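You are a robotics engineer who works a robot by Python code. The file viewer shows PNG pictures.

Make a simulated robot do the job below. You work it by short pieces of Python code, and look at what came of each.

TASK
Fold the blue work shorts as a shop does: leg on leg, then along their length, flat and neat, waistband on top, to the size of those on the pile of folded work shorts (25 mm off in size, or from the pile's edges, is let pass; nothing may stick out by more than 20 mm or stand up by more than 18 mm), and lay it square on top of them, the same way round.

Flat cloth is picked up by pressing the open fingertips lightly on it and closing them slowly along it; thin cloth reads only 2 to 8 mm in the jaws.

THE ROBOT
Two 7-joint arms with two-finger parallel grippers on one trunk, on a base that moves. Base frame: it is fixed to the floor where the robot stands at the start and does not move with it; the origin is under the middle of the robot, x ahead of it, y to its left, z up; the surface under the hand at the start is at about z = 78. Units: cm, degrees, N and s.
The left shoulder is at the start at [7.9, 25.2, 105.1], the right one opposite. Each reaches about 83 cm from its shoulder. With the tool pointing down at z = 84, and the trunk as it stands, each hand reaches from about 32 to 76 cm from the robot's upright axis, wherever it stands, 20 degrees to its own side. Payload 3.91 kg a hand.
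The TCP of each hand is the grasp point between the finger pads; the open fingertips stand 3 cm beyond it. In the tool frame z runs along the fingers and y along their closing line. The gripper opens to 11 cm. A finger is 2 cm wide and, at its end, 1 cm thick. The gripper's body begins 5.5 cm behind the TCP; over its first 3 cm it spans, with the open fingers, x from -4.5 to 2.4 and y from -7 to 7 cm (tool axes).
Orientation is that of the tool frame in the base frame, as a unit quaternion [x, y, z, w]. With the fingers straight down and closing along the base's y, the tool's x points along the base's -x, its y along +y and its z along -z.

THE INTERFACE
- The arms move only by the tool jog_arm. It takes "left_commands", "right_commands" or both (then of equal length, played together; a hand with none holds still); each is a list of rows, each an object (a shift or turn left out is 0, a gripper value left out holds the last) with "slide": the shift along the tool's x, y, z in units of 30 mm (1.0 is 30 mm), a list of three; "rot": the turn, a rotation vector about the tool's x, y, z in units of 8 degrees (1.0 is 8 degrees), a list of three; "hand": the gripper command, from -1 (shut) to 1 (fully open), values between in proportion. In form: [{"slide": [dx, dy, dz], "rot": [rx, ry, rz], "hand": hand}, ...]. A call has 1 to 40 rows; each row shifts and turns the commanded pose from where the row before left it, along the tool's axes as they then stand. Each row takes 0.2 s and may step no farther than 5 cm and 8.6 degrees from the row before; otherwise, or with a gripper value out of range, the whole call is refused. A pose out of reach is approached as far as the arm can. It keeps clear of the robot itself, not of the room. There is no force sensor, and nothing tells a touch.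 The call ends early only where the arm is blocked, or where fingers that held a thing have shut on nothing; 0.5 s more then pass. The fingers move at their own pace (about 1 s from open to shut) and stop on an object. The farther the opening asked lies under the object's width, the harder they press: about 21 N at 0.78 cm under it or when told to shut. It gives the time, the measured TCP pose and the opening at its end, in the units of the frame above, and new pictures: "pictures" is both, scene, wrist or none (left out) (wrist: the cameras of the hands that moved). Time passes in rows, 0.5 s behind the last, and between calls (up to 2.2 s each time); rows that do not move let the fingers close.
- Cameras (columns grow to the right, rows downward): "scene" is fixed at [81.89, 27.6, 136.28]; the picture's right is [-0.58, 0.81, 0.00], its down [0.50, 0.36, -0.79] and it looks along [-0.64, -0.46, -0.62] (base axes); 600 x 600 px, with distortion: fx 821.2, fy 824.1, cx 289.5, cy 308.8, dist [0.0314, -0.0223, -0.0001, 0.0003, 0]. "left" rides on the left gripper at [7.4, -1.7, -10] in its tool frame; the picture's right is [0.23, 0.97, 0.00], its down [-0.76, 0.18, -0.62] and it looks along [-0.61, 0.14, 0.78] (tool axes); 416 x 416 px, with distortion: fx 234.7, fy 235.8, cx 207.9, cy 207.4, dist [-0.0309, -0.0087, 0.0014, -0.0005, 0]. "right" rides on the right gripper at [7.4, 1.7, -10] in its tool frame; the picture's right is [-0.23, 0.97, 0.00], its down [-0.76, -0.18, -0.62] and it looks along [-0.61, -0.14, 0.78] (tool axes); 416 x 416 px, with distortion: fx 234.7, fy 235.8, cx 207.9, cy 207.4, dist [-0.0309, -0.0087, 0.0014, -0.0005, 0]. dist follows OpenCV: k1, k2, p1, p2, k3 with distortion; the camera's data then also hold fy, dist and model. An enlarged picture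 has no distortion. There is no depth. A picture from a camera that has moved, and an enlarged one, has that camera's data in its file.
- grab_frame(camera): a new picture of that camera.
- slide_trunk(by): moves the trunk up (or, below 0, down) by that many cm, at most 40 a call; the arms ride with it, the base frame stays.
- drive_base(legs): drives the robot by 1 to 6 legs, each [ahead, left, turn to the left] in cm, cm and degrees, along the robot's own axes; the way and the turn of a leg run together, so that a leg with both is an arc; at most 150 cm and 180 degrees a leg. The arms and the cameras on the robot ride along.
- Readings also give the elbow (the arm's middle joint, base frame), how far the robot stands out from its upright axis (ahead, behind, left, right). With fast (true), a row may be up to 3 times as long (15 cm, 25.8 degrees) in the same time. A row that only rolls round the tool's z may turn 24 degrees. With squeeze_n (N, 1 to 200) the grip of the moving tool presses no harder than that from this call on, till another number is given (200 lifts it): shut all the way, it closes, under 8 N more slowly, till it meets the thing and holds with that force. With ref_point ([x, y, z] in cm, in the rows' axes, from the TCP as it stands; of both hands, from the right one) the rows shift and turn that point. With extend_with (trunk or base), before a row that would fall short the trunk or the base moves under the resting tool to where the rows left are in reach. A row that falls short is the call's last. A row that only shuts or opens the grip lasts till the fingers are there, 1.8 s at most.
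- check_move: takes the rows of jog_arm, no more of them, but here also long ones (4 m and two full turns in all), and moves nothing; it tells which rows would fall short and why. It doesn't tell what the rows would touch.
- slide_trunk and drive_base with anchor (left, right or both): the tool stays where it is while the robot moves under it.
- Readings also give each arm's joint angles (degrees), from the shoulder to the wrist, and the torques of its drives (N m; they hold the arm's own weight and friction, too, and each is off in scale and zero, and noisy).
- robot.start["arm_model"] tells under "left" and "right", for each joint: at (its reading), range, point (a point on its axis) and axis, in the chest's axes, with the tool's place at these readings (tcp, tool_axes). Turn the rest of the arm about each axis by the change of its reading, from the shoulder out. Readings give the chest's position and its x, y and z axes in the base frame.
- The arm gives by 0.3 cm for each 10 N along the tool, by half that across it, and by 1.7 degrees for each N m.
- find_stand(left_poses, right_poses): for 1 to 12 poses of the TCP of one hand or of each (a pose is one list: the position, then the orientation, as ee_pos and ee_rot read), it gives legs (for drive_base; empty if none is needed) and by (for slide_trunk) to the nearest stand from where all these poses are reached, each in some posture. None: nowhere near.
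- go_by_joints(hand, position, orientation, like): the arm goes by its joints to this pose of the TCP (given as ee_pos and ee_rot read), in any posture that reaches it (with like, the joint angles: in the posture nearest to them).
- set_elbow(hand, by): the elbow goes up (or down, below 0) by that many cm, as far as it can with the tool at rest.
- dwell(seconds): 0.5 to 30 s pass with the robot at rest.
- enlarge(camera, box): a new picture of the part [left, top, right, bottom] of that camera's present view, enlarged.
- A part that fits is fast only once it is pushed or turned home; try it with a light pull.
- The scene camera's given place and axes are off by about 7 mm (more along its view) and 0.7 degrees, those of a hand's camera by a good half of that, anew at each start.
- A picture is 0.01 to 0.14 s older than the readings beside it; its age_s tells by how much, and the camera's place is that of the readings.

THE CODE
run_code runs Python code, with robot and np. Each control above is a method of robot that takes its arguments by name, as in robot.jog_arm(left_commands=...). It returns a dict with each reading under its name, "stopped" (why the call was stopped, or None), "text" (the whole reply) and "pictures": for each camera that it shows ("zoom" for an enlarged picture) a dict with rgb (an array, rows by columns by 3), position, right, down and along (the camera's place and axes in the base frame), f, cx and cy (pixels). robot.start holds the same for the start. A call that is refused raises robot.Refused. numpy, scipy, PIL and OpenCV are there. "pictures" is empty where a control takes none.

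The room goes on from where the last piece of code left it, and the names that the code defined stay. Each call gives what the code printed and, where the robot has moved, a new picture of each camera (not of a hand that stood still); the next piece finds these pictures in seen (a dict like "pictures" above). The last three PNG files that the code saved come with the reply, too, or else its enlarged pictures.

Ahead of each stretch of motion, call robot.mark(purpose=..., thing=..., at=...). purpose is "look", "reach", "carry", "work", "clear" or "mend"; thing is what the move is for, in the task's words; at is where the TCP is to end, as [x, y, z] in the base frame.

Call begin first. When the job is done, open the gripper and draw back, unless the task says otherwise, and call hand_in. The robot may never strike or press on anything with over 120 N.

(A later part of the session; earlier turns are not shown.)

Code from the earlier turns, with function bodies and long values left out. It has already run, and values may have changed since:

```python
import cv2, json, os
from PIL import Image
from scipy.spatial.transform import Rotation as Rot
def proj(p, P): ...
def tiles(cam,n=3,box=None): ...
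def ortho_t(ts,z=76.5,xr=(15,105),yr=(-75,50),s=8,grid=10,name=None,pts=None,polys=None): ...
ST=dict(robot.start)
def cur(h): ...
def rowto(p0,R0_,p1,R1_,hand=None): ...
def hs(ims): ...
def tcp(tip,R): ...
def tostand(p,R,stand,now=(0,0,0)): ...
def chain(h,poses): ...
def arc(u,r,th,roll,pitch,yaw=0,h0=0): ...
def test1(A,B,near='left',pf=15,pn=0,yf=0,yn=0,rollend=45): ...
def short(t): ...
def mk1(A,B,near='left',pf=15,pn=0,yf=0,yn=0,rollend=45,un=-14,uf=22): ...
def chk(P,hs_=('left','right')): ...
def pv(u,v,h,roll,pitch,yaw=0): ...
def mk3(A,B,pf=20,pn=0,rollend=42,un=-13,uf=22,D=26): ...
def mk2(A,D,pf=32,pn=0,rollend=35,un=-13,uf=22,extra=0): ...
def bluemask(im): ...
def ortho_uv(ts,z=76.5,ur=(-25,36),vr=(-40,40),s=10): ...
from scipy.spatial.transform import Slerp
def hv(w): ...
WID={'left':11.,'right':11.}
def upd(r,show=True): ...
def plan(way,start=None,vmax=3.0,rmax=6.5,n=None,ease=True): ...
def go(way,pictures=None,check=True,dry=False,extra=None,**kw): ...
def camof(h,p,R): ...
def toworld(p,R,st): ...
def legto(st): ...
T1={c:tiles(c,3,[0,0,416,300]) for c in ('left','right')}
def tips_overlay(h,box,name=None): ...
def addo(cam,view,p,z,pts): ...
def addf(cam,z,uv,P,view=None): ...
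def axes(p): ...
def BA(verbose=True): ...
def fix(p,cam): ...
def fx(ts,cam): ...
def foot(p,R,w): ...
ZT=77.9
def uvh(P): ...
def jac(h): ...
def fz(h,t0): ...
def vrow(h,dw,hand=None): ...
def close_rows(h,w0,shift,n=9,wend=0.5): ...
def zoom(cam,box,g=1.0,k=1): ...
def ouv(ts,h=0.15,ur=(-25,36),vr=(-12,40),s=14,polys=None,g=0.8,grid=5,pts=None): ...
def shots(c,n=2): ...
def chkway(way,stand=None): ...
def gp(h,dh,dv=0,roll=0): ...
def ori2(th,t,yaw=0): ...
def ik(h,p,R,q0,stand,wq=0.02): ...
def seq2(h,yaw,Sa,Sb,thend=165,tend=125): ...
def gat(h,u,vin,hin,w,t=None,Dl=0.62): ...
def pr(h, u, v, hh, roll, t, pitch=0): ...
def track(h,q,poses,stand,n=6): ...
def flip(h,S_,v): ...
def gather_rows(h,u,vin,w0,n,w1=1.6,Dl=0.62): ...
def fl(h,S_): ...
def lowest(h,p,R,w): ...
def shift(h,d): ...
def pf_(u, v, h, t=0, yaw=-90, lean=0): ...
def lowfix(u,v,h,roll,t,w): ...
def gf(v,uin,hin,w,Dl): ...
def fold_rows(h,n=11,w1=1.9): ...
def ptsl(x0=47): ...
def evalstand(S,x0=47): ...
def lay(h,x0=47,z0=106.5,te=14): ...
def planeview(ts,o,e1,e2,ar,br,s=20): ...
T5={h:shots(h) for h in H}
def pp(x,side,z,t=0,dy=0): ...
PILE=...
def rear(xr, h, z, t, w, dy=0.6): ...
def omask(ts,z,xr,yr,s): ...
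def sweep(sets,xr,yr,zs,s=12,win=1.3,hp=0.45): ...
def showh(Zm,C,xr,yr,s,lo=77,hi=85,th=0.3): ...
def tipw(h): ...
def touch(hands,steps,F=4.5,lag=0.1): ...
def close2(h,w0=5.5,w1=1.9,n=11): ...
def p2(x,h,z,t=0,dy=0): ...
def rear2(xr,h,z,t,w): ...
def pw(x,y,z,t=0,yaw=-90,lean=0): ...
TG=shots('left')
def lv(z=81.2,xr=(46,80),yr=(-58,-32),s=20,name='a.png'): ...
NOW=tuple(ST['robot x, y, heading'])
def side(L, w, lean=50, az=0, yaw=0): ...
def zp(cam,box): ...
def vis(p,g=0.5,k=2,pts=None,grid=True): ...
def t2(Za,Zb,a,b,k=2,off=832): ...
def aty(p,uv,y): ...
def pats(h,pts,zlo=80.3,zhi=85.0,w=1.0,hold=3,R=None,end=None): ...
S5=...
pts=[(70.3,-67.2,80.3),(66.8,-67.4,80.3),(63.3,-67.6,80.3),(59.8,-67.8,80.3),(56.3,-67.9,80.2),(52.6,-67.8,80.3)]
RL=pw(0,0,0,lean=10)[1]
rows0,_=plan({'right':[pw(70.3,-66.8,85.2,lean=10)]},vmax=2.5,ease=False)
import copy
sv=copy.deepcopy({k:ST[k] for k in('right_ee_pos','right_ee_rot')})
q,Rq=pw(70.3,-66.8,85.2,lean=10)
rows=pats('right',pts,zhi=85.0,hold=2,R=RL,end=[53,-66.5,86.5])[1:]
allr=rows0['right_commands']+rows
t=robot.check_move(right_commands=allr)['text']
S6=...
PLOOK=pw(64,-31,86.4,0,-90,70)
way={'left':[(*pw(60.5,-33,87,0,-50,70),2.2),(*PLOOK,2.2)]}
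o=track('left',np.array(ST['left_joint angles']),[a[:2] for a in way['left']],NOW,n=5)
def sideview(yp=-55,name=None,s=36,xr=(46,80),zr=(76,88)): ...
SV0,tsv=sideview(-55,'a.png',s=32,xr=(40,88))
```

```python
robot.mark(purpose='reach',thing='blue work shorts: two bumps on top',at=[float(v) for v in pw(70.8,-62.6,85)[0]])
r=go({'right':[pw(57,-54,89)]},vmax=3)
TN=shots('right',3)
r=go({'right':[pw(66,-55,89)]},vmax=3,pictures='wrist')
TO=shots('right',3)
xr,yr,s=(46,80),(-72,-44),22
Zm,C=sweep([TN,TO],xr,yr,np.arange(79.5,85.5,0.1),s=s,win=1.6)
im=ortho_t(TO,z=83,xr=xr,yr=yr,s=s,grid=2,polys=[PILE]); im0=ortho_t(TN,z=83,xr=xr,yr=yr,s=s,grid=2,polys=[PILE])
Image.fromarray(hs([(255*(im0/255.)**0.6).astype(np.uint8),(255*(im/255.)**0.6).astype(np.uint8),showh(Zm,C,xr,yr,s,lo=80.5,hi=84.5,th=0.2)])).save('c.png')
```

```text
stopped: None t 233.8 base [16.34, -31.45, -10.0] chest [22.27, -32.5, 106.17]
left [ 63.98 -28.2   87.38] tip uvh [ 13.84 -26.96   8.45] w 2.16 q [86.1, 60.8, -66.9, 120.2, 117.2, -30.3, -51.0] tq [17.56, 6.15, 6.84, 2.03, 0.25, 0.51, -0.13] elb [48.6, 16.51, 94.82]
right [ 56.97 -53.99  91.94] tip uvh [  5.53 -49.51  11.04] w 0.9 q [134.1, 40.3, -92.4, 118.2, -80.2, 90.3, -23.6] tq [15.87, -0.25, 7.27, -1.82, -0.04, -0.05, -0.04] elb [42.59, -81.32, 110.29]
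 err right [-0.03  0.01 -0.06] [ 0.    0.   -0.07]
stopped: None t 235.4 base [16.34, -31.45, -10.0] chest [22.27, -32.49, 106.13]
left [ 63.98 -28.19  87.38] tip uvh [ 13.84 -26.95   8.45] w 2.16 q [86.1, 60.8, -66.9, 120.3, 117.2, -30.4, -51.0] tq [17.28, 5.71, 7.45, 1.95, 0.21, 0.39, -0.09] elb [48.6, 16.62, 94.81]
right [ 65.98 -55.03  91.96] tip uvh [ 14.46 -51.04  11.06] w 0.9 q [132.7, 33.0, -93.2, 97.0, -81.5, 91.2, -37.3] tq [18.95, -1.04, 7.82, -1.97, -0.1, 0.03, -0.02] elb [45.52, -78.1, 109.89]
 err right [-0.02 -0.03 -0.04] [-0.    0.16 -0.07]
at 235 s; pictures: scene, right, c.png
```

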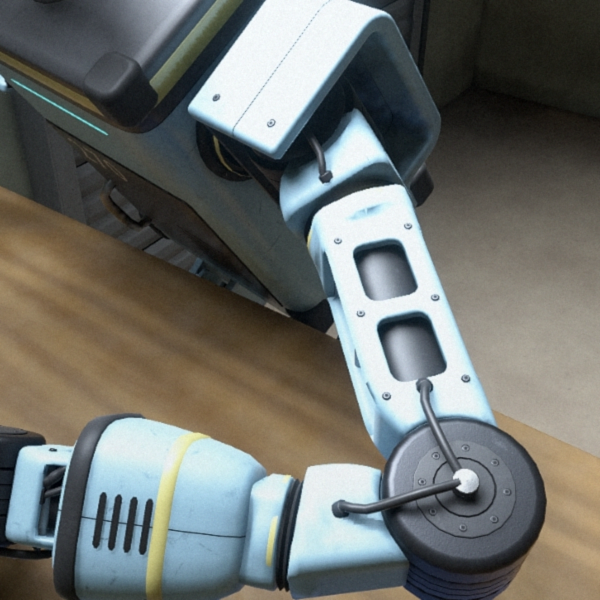

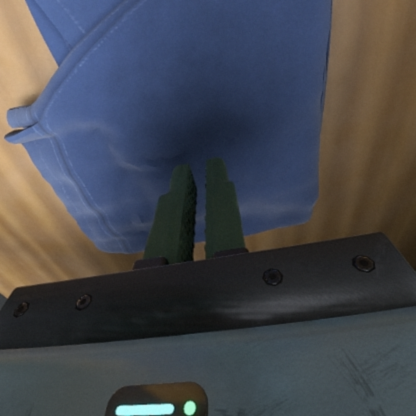

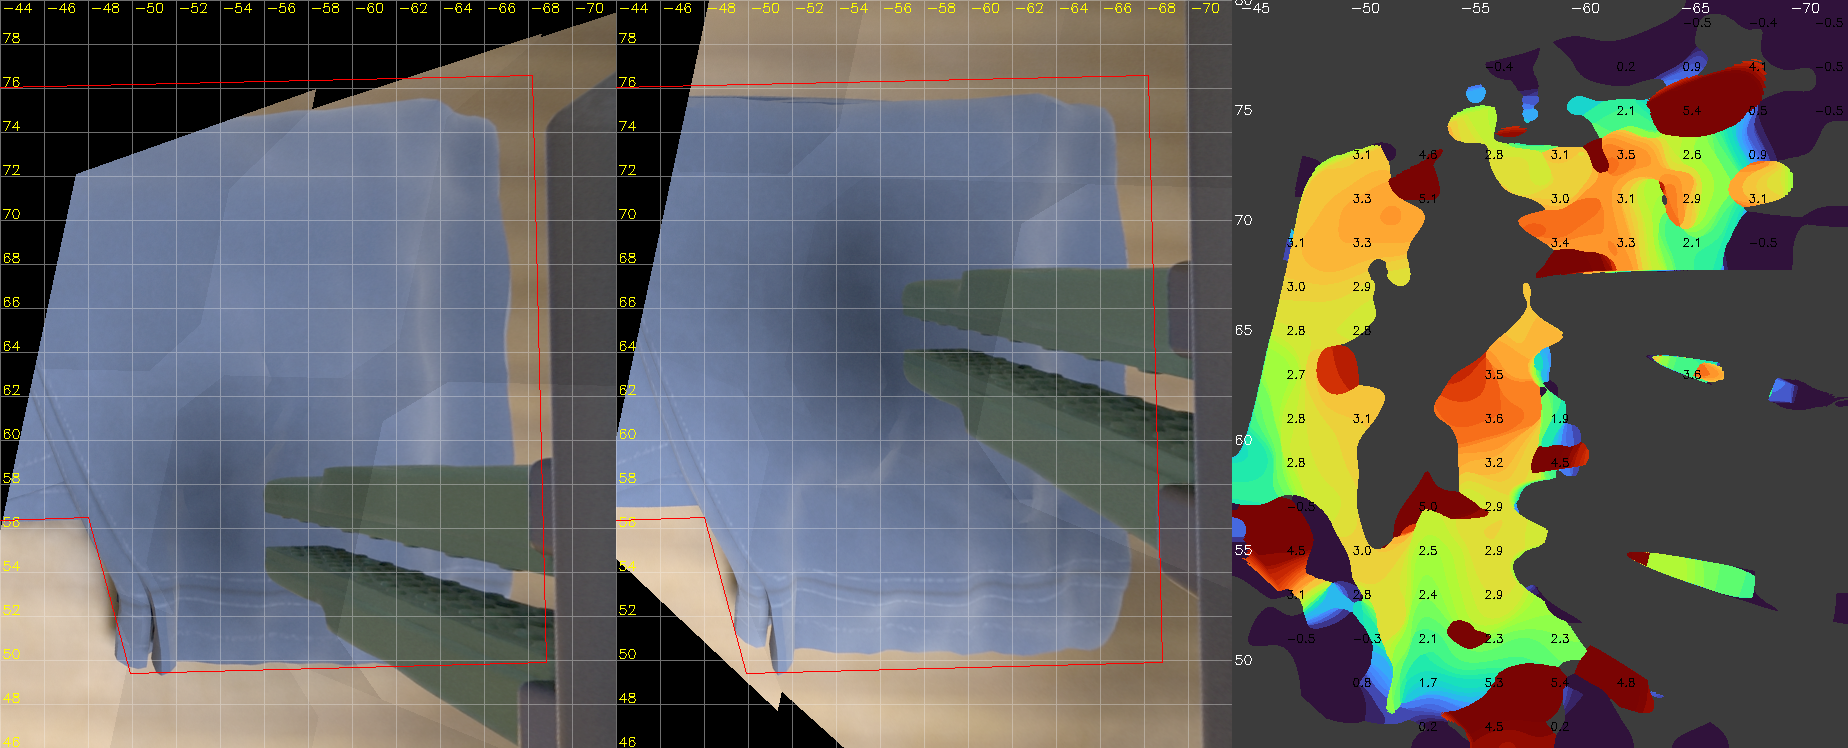

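```python
def spread(h,xf,y,w0,w1,zf,zr,n=5):
    # front fingertip rests at xf (inner edge), the rear one slides back as the hand opens
    out=[]
    for w in np.linspace(w0,w1,n+1):
        t=np.degrees(np.arcsin((zr-zf)/(w+1)))
        out.append((*pw(xf-w/2*np.cos(np.radians(t)),y,(zf+zr)/2,t),w))
    return out
sp=spread('right',64.5,-55.3,4.0,9.0,81.5,82.0)
pre=(sp[0][0]+[0,0,3.3],sp[0][1],4.0); post=(sp[-1][0]+[0,0,3.5],sp[-1][1],9.0)
rows1,ws=plan({'right':[pre,sp[0]]},vmax=1.8); WID.update(ws)
rows2=[rowto(*sp[i][:2],*sp[i+1][:2],hv(sp[i+1][2])) for i in range(len(sp)-1)]
rows3=[{'hand':hv(9.0)}]+plan({'right':[post]},start={'right':sp[-1][:2]},n=2,ease=False)[0]['right_commands']
for r_ in rows3: r_['hand']=hv(9.0)
allr=rows1['right_commands']+rows2+rows3
t=robot.check_move(right_commands=allr)['text']; print(len(allr),t)
if 'every row' in t:
    robot.mark(purpose='work',thing='blue work shorts: smooth the top',at=[float(v) for v in sp[-1][0]])
    r=upd(robot.jog_arm(right_commands=allr,pictures='wrist')); WID['right']=9.0
    SV1,_=sideview(-55,None,s=32,xr=(40,88))
    Image.fromarray(np.vstack([SV0,SV1])).save('a.png')
```

```text
15 every row is in reach
stopped: None t 238.8 base [16.34, -31.45, -10.0] chest [22.25, -32.51, 106.29]
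left [ 63.98 -28.19  87.36] tip uvh [ 13.83 -26.95   8.43] w 2.16 q [85.8, 60.7, -67.0, 120.1, 117.3, -30.3, -51.3] tq [18.13, 5.87, 6.91, 2.35, 0.21, 0.48, -0.03] elb [48.5, 16.5, 94.91]
right [ 60.12 -55.31  88.21] tip uvh [  8.45 -51.01   7.31] w 9.02 q [130.4, 38.6, -95.9, 110.0, -82.5, 88.6, -30.5] tq [17.47, -1.09, 7.3, -2.0, 0.02, 0.16, -0.04] elb [43.52, -80.61, 108.6]
at 239 s; pictures: scene, right, a.png
```

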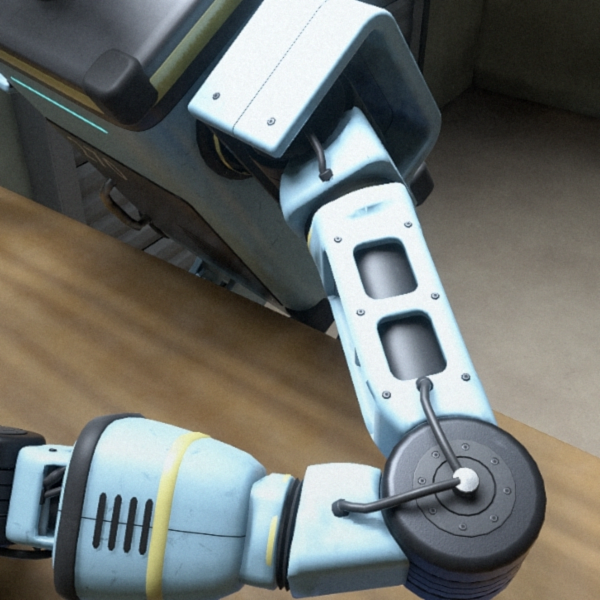

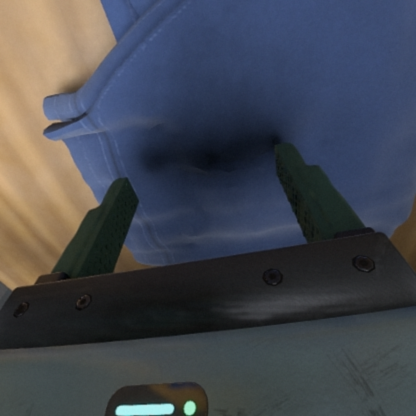

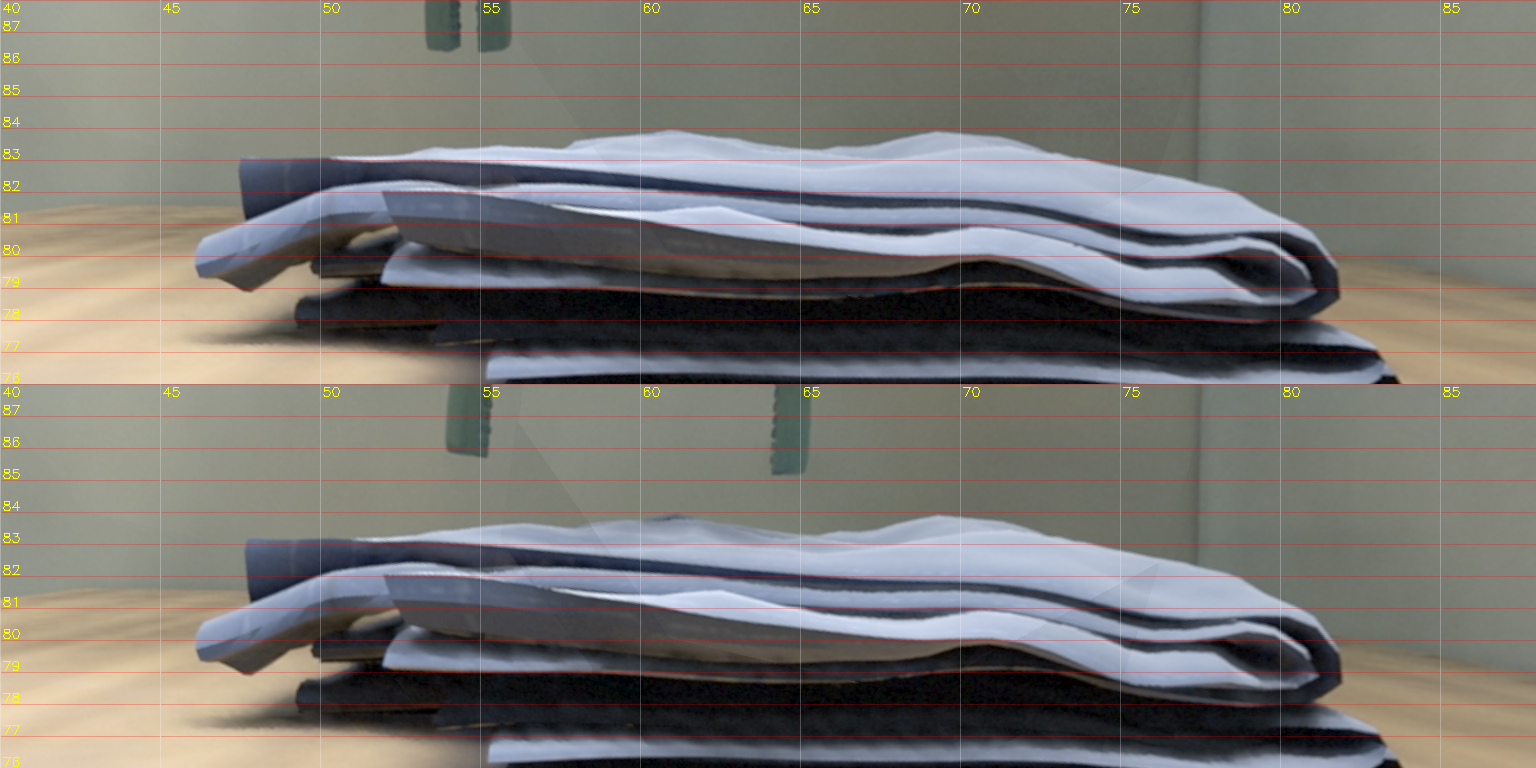

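```python
rows0,_=plan({'right':[(*pw(61.3,-56.2,85.6),1.0)]},n=5,ease=False)
sv=copy.deepcopy({k:ST[k] for k in('right_ee_pos','right_ee_rot')})
q,Rq=pw(61.3,-56.2,85.6); ST['right_ee_pos']=list(q); ST['right_ee_rot']=list(Rq.as_quat())
rowsA=pats('right',[(61.3,-56.2,80.7)],zhi=85.3,hold=3,end=[63,-57,85.6])[1:]
q,Rq=pw(63,-57,85.6); 
rowsB,_=plan({'right':[pw(70.8,-62.4,85.3)]},start={'right':(q,Rq)},n=3,ease=False)
q,Rq=pw(70.8,-62.4,85.3); ST['right_ee_pos']=list(q); ST['right_ee_rot']=list(Rq.as_quat())
rowsC=pats('right',[(70.8,-62.4,80.6),(70.8,-59.2,80.6)],zhi=85.3,hold=3,end=[70.8,-58,86.3])[1:]
ST.update(sv)
allr=rows0['right_commands']+rowsA+rowsB['right_commands']+rowsC
t=robot.check_move(right_commands=allr)['text']; print(len(allr),t)
if 'every row' in t:
    robot.mark(purpose='work',thing='blue work shorts: pat two bumps flat',at=[float(v) for v in pw(70.8,-59.2,80.6)[0]])
    r=upd(robot.jog_arm(right_commands=allr,pictures='wrist'))
    SV2,_=sideview(-55,None,s=32,xr=(40,88))
    Image.fromarray(np.vstack([SV1,SV2])).save('a.png')
```

```text
29 every row is in reach
stopped: None t 245.1 base [16.35, -31.45, -10.0] chest [22.19, -32.48, 106.65]
left [ 63.98 -28.19  87.36] tip uvh [ 13.83 -26.95   8.43] w 2.16 q [85.2, 60.5, -67.0, 119.8, 117.5, -30.2, -52.0] tq [18.01, 6.29, 7.43, 1.85, 0.15, 0.45, -0.1] elb [48.49, 16.51, 95.12]
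right [ 70.82 -57.95  89.6 ] tip uvh [ 19.15 -54.22   8.7 ] w 1.0 q [128.5, 30.7, -93.6, 84.6, -85.1, 89.7, -47.7] tq [20.77, -1.01, 7.8, -1.74, 0.03, 0.07, -0.12] elb [46.5, -77.0, 108.52]
at 245 s; pictures: scene, right, a.png
```

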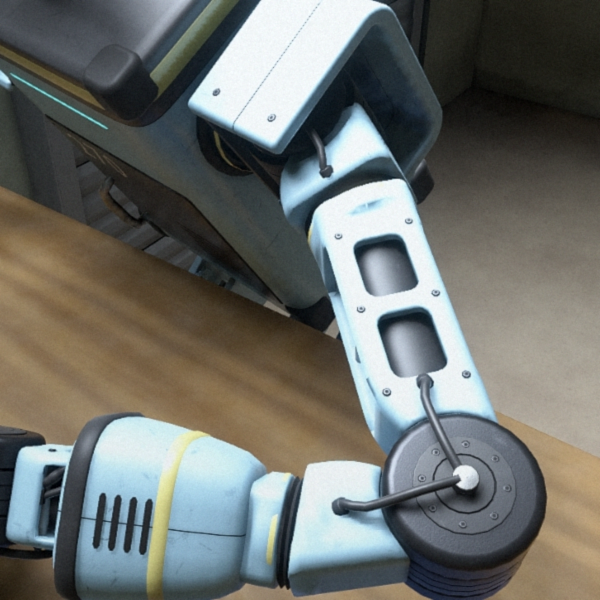

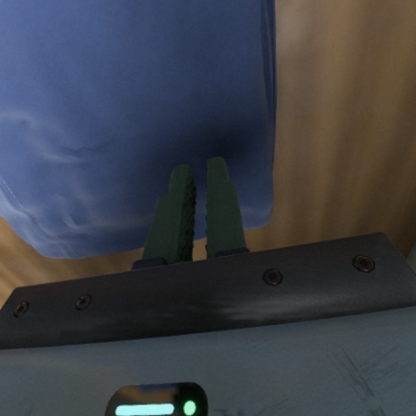

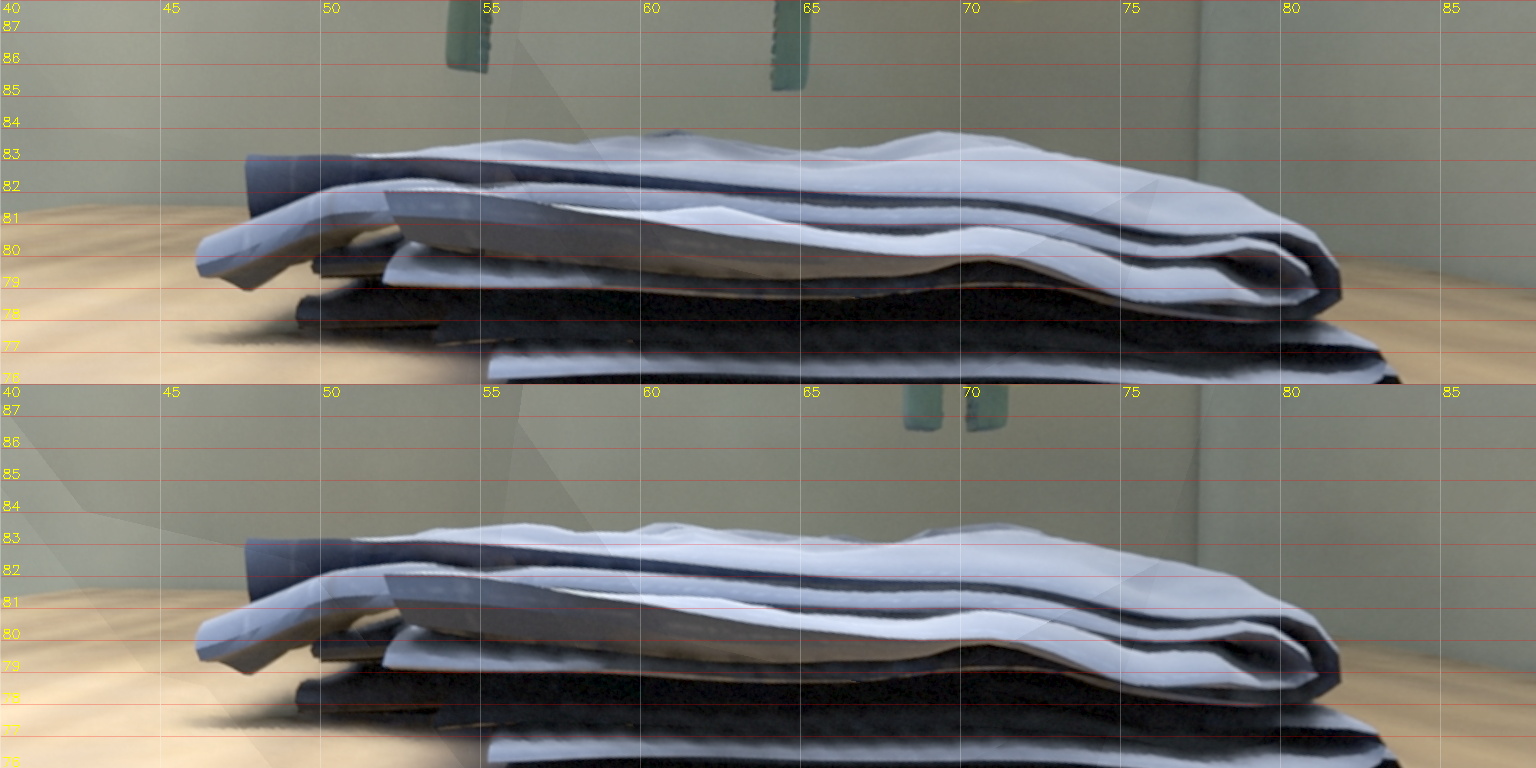

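```python
def sv2(yp,xr,zr,s,box,g=0.4,n=2):
    ts=fx(tiles('left',n,box),'left')
    A,B=np.meshgrid(np.arange(xr[0],xr[1],1/s),np.arange(zr[1],zr[0],-1/s))
    P=np.stack([A,np.full_like(A,yp),B],-1)
    im=np.zeros(A.shape+(3,),np.uint8); best=np.zeros(A.shape)
    for p in ts:
        uv=proj(p,P).astype(np.float32); Hh,Ww=p['rgb'].shape[:2]
        m=np.minimum(np.minimum(uv[...,0],Ww-1-uv[...,0]),np.minimum(uv[...,1],Hh-1-uv[...,1]))
        t=cv2.remap(np.ascontiguousarray(p['rgb']),uv[...,0],uv[...,1],cv2.INTER_LINEAR)
        k=m>best; im[k]=t[k]; best[k]=m[k]
    im=(255*(im/255.)**g).astype(np.uint8); ov=im.copy()
    for z in range(zr[0],zr[1]+1):
        r_=int((zr[1]-z)*s); cv2.line(ov,(0,r_),(im.shape[1],r_),(255,0,0),1)
        for q in(im,ov): cv2.putText(q,str(z),(2,r_-2),0,0.45,(255,255,0),1)
    for x in range(xr[0],xr[1]+1,2):
        c=int((x-xr[0])*s)
        for q in(im,ov): cv2.putText(q,str(x),(c+2,12),0,0.45,(255,255,0),1)
    return cv2.addWeighted(im,0.75,ov,0.25,0)
a=sv2(-50,(46,62),(76,85),70,[70,30,200,135],0.35)
b=sv2(-42,(62,78),(76,85),70,[200,45,340,150],0.35)
Image.fromarray(np.vstack([a,b])).save('a.png')
```

```text
at 245 s; pictures: a.png
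```

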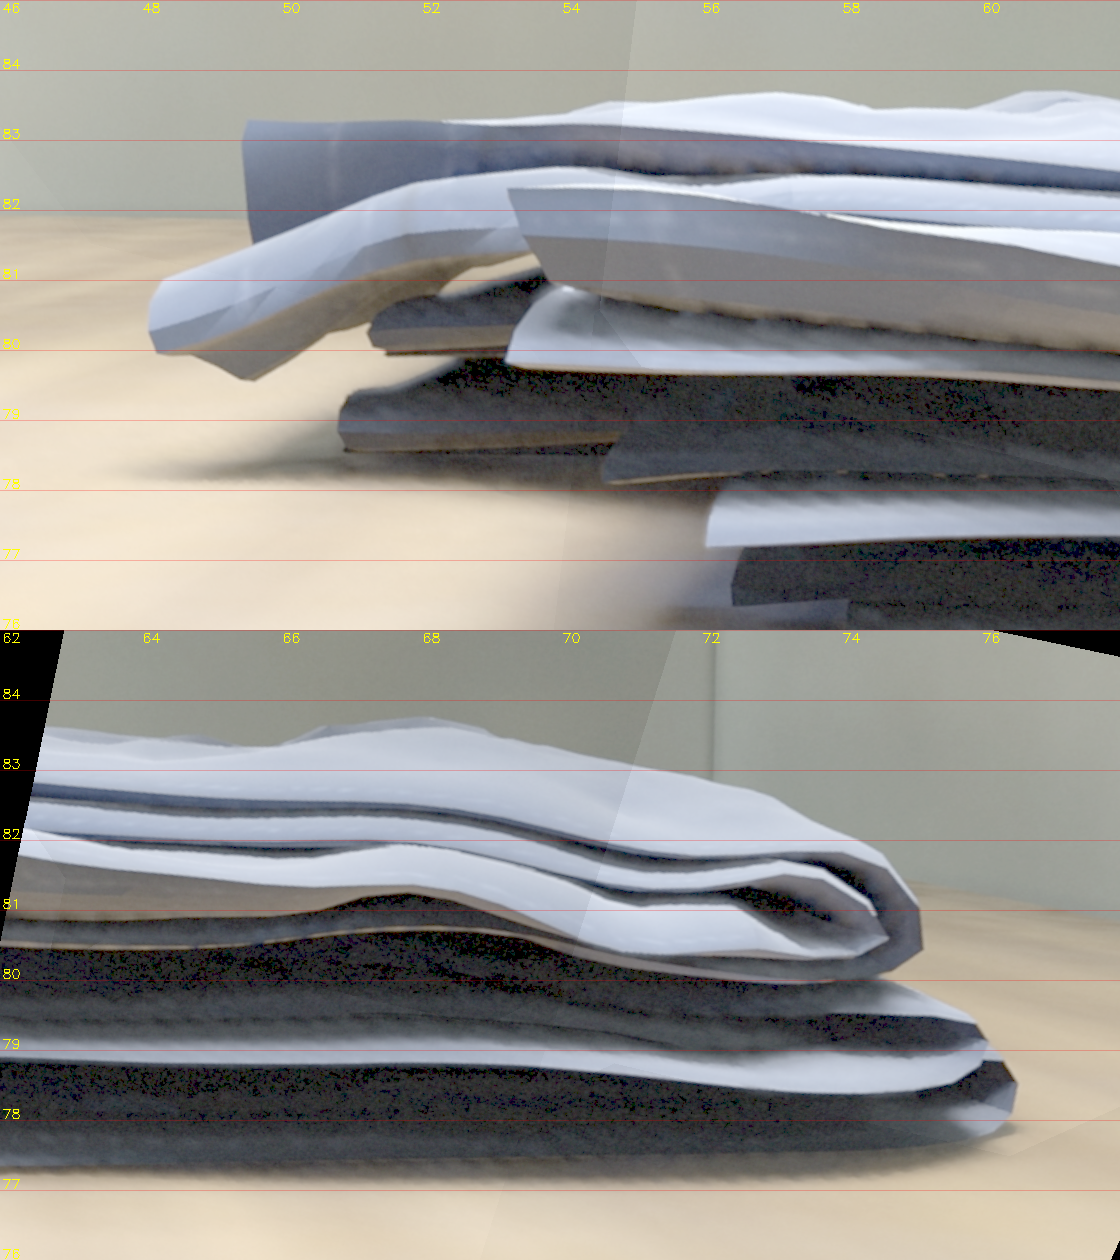

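```python
TT=fx(T1['right'],'right'); print(TT[0]['position'])
a=ortho_t(TT,z=80.4,xr=(46,80),yr=(-72,-36),s=24,grid=2)
b=ortho_t(TG,z=79.2,xr=(46,80),yr=(-56,-36),s=24,grid=2)
c=ortho_t(T5['right'],z=80.5,xr=(46,80),yr=(-72,-54),s=24,grid=2)
Image.fromarray((255*(hs([a,b,c])/255.)**0.5).astype(np.uint8)).save('a.png')
# triangulate the corners from the present side view and the earlier oblique ones
ZS=zp('left',[70,30,150,110]); Image.fromarray(hs([vis(ZS,0.35),vis(S6,0.35)])).save('b.png')
```

```text
[ 38.83947915 -35.77994051 121.58965568]
at 245 s; pictures: a.png, b.png
```

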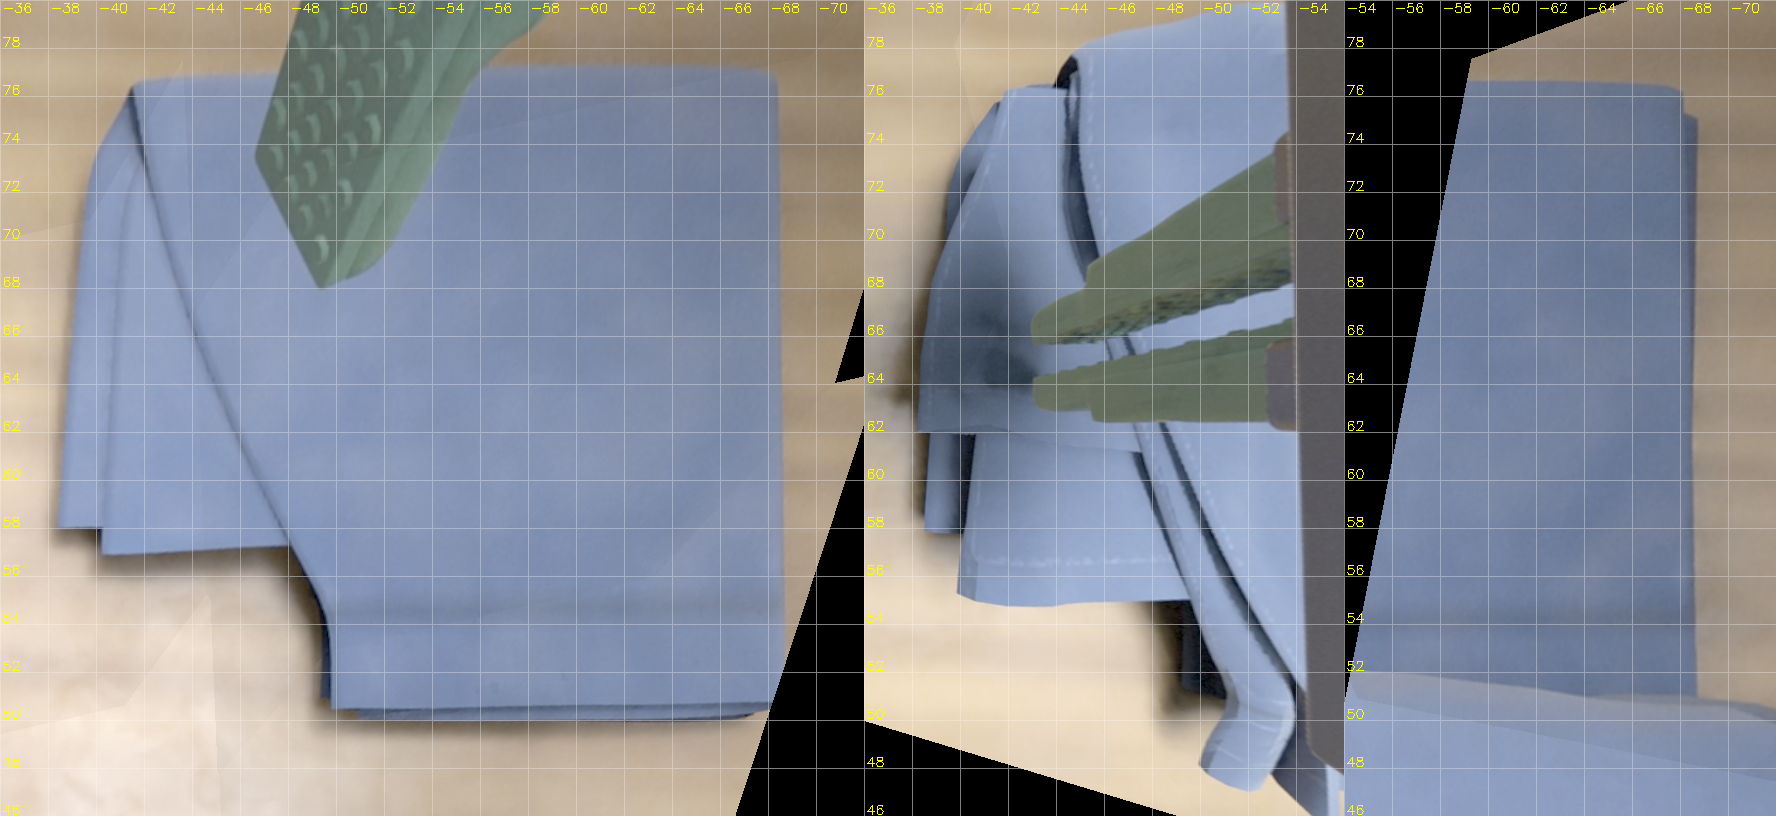

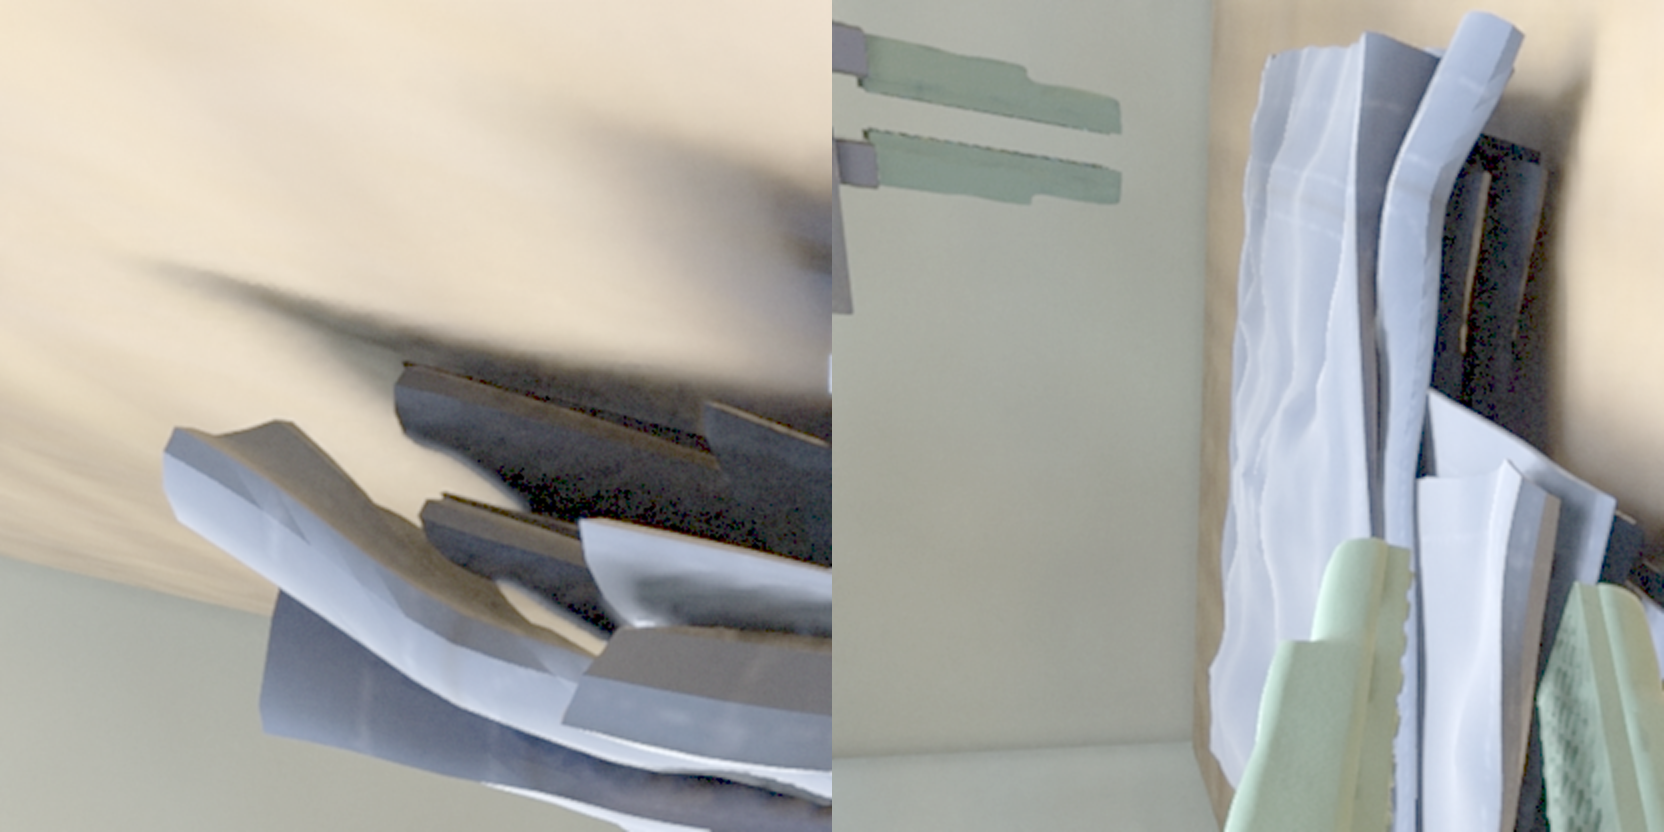

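```python
for n,a,b in[('low item',(399,378),(1544,168)),('top item',(424,508),(1488,174)),('our lower corner',(175,430),(1524,35)),('our lower corner top',(170,505),(1478,12)),('our top corner',(263,730),(1365,33)),('outer hem',(581,520),(1615,497)),('inner hem',(563,723),(1508,461)),('pile hem',(706,403),(1636,522))]:
    print(n,*t2(ZS,S6,a,b))
```

```text
low item [ 50.99 -49.73  78.82] [0.04 0.04]
top item [ 51.35 -49.87  80.19] [0.02 0.02]
our lower corner [ 48.59 -49.22  80.11] [0.04 0.04]
our lower corner top [ 48.28 -50.03  80.91] [0.08 0.08]
our top corner [ 49.15 -50.98  83.23] [0.02 0.02]
outer hem [ 55.9  -39.43  81.12] [0.01 0.01]
inner hem [ 55.68 -40.51  82.79] [0.04 0.04]
pile hem [ 56.65 -40.54  79.78] [0.05 0.05]
at 245 s; pictures: none, as the robot has not moved
```

```python
LE=15
way={'right':[(*pw(53,-56,86,lean=LE),1.0),(*pw(51.0,-55.0,83.6,lean=LE),1.0),(*pw(51.0,-53.8,82.2,lean=LE),1.0)]}
rows1,ws=plan(way,vmax=3.0); WID.update(ws)
seq=[pw(51.0,-52.8,82.1,lean=LE),pw(51.0,-51.8,82.0,lean=LE),pw(51.0,-50.9,81.8,lean=LE),pw(51.0,-50.2,81.3,lean=LE),pw(51.0,-49.9,80.5,lean=LE),pw(51.0,-49.9,79.8,lean=LE)]
seq+=[seq[-1]]*3+[pw(51.0,-49.8,81.5,lean=LE),pw(51.3,-50,83.8,lean=LE),pw(52,-50.5,86,lean=LE)]
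P_=[way['right'][-1][:2]]+seq
rows2=[rowto(*P_[i],*P_[i+1]) for i in range(len(seq))]
allr=rows1['right_commands']+rows2
o=track('right',np.array(ST['right_joint angles']),[P_[0],P_[6]],NOW,n=3); print([(round(a[1],2),a[0].round().tolist(),a[2][3].round(0).tolist()) for a in o])
t=robot.check_move(right_commands=allr)['text']; print(len(allr),t)
if 'every row' in t:
    robot.mark(purpose='work',thing='blue work shorts: lay the waistband corner flat',at=[float(v) for v in seq[5][0]])
    r=upd(robot.jog_arm(right_commands=allr,pictures='wrist'))
    a2=sv2(-50,(46,62),(76,85),70,[70,30,200,135],0.4)
    Image.fromarray(a2).save('a.png')
    TP=shots('right'); im=ortho_t(TP,z=82,xr=(44,66),yr=(-62,-38),s=30,grid=2)
    Image.fromarray((255*(im/255.)**0.6).astype(np.uint8)).save('b.png')
```

```text
[(np.float64(0.0), [130.0, 33.0, -100.0, 130.0, -91.0, 96.0, -5.0], [46.0, -78.0, 108.0]), (np.float64(0.0), [127.0, 25.0, -102.0, 127.0, -93.0, 95.0, -0.0], [49.0, -74.0, 107.0])]
22 every row is in reach
stopped: None t 249.9 base [16.34, -31.45, -10.0] chest [22.21, -32.5, 106.42]
left [ 63.97 -28.2   87.38] tip uvh [ 13.83 -26.96   8.45] w 2.16 q [85.6, 60.6, -67.0, 120.0, 117.4, -30.3, -51.6] tq [17.98, 6.3, 7.0, 1.77, 0.07, 0.45, 0.01] elb [48.48, 16.5, 94.99]
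right [ 51.95 -49.78  88.95] tip uvh [  0.72 -45.79   8.15] w 1.0 q [133.1, 27.1, -96.6, 125.3, -84.5, 98.0, -4.3] tq [15.56, -0.32, 6.96, -1.96, -0.11, 0.35, 0.03] elb [47.41, -75.3, 110.59]
at 250 s; pictures: scene, right, a.png, b.png
```

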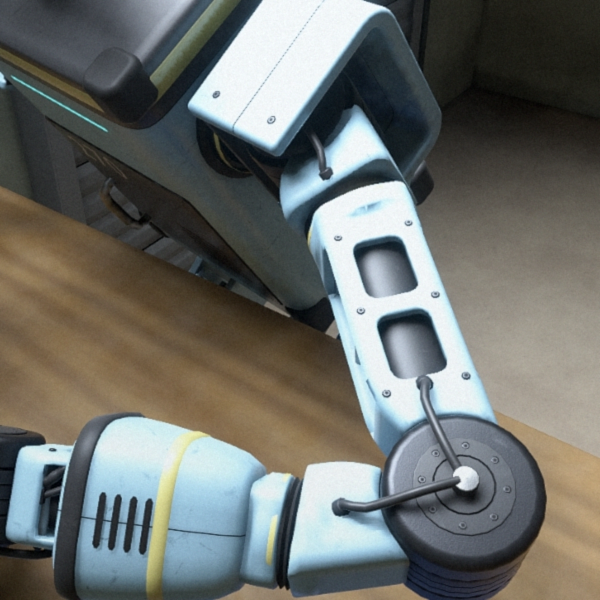

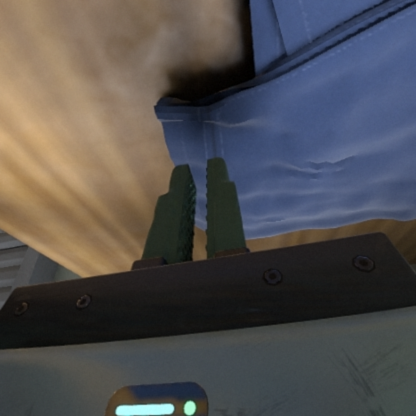

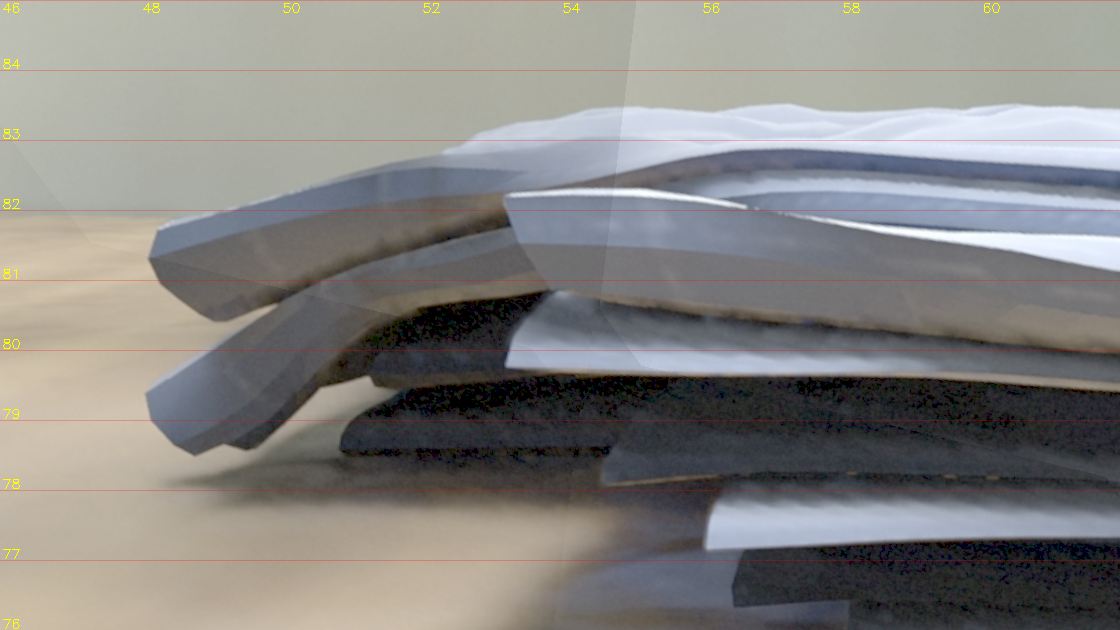

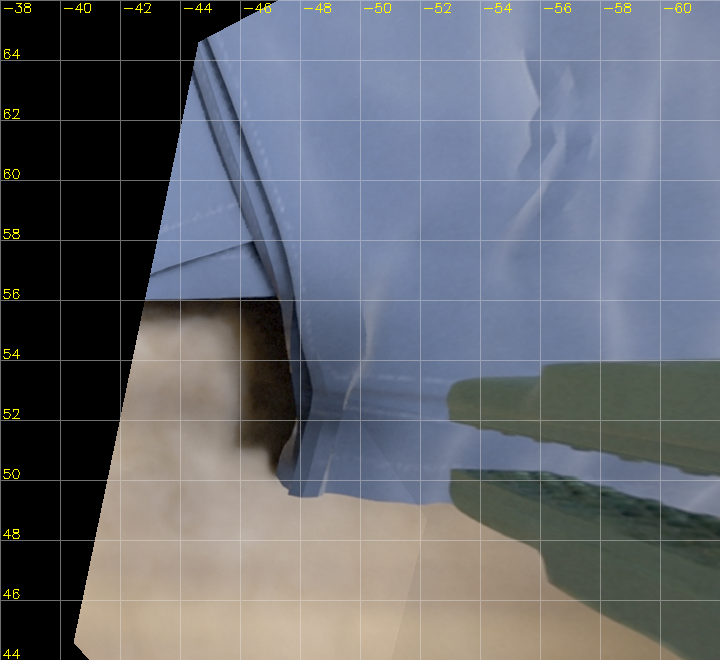

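```python
def patrows(start,pts,zhi=84.8,hold=2,lean=0,t=0,drag=(0,0)):
    P_=[start]
    for i,(x,y,zl) in enumerate(pts):
        x0,y0=x-drag[0],y-drag[1]
        a=pw(x0,y0,zhi,t,lean=lean)
        n=int(np.ceil(max(np.linalg.norm(a[0]-P_[-1][0])/3.6,np.degrees((a[1]*P_[-1][1].inv()).magnitude())/7)))
        p0,R0_=P_[-1]; sl=Slerp([0,1],Rot.concatenate([R0_,a[1]]))
        P_+=[(p0+(a[0]-p0)*(k+1)/n,sl((k+1)/n)) for k in range(n)]
        P_+=[pw(x0,y0,zl+2.0,t,lean=lean),pw(x,y,zl,t,lean=lean)]+[pw(x,y,zl,t,lean=lean)]*hold+[pw(x,y,zhi-1.0,t,lean=lean)]
    return [rowto(*P_[i],*P_[i+1]) for i in range(len(P_)-1)],P_[-1]
rowsA,last=patrows(cur('right'),[(57.3,-40.4,79.9),(60.6,-40.4,79.9),(64.0,-40.6,79.9)],lean=5,drag=(0,0.5))
rowsB,_=plan({'right':[pw(64,-41.5,88,lean=3),pw(62,-48,98)]},start={'right':last},vmax=3.2)
allr=rowsA+rowsB['right_commands']
t=robot.check_move(right_commands=allr)['text']; print(len(allr),t)
if 'every row' in t:
    robot.mark(purpose='work',thing='blue work shorts: press the hem edge flat',at=[float(v) for v in pw(64,-40.6,79.9)[0]])
    r=upd(robot.jog_arm(right_commands=allr,pictures='wrist'))
    SV3,_=sideview(-55,None,s=32,xr=(40,88))
    Image.fromarray(np.vstack([SV2,SV3])).save('a.png')
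    PILE2=np.array([[76.1,-41.4,0],[76.7,-68.3,0],[50.3,-68.4,0],[50.1,-49.8,0],[54,-49.7,0],[57,-48,0],[56.7,-40.3,0],[58,-38.4,0],[72,-39.6,0]])
    TQ=shots('right',3); im=ortho_t(TQ,z=82,xr=(44,82),yr=(-74,-34),s=24,grid=2,polys=[PILE2])
    Image.fromarray((255*(im/255.)**0.6).astype(np.uint8)).save('b.png')
```

```text
29 every row is in reach
stopped: None t 256.2 base [16.34, -31.45, -10.0] chest [22.18, -32.49, 106.71]
left [ 63.97 -28.19  87.37] tip uvh [ 13.82 -26.95   8.44] w 2.16 q [85.1, 60.5, -67.1, 119.7, 117.5, -30.2, -52.1] tq [19.06, 6.0, 6.8, 2.37, 0.16, 0.43, -0.02] elb [48.51, 16.48, 95.12]
right [ 62.04 -47.96 101.  ] tip uvh [ 10.92 -43.77  20.1 ] w 1.0 q [136.7, 25.4, -83.0, 99.5, -75.1, 100.6, -24.9] tq [17.66, -0.7, 7.25, -2.67, -0.12, 0.15, -0.03] elb [47.21, -74.3, 113.61]
at 256 s; pictures: scene, right, a.png, b.png
```

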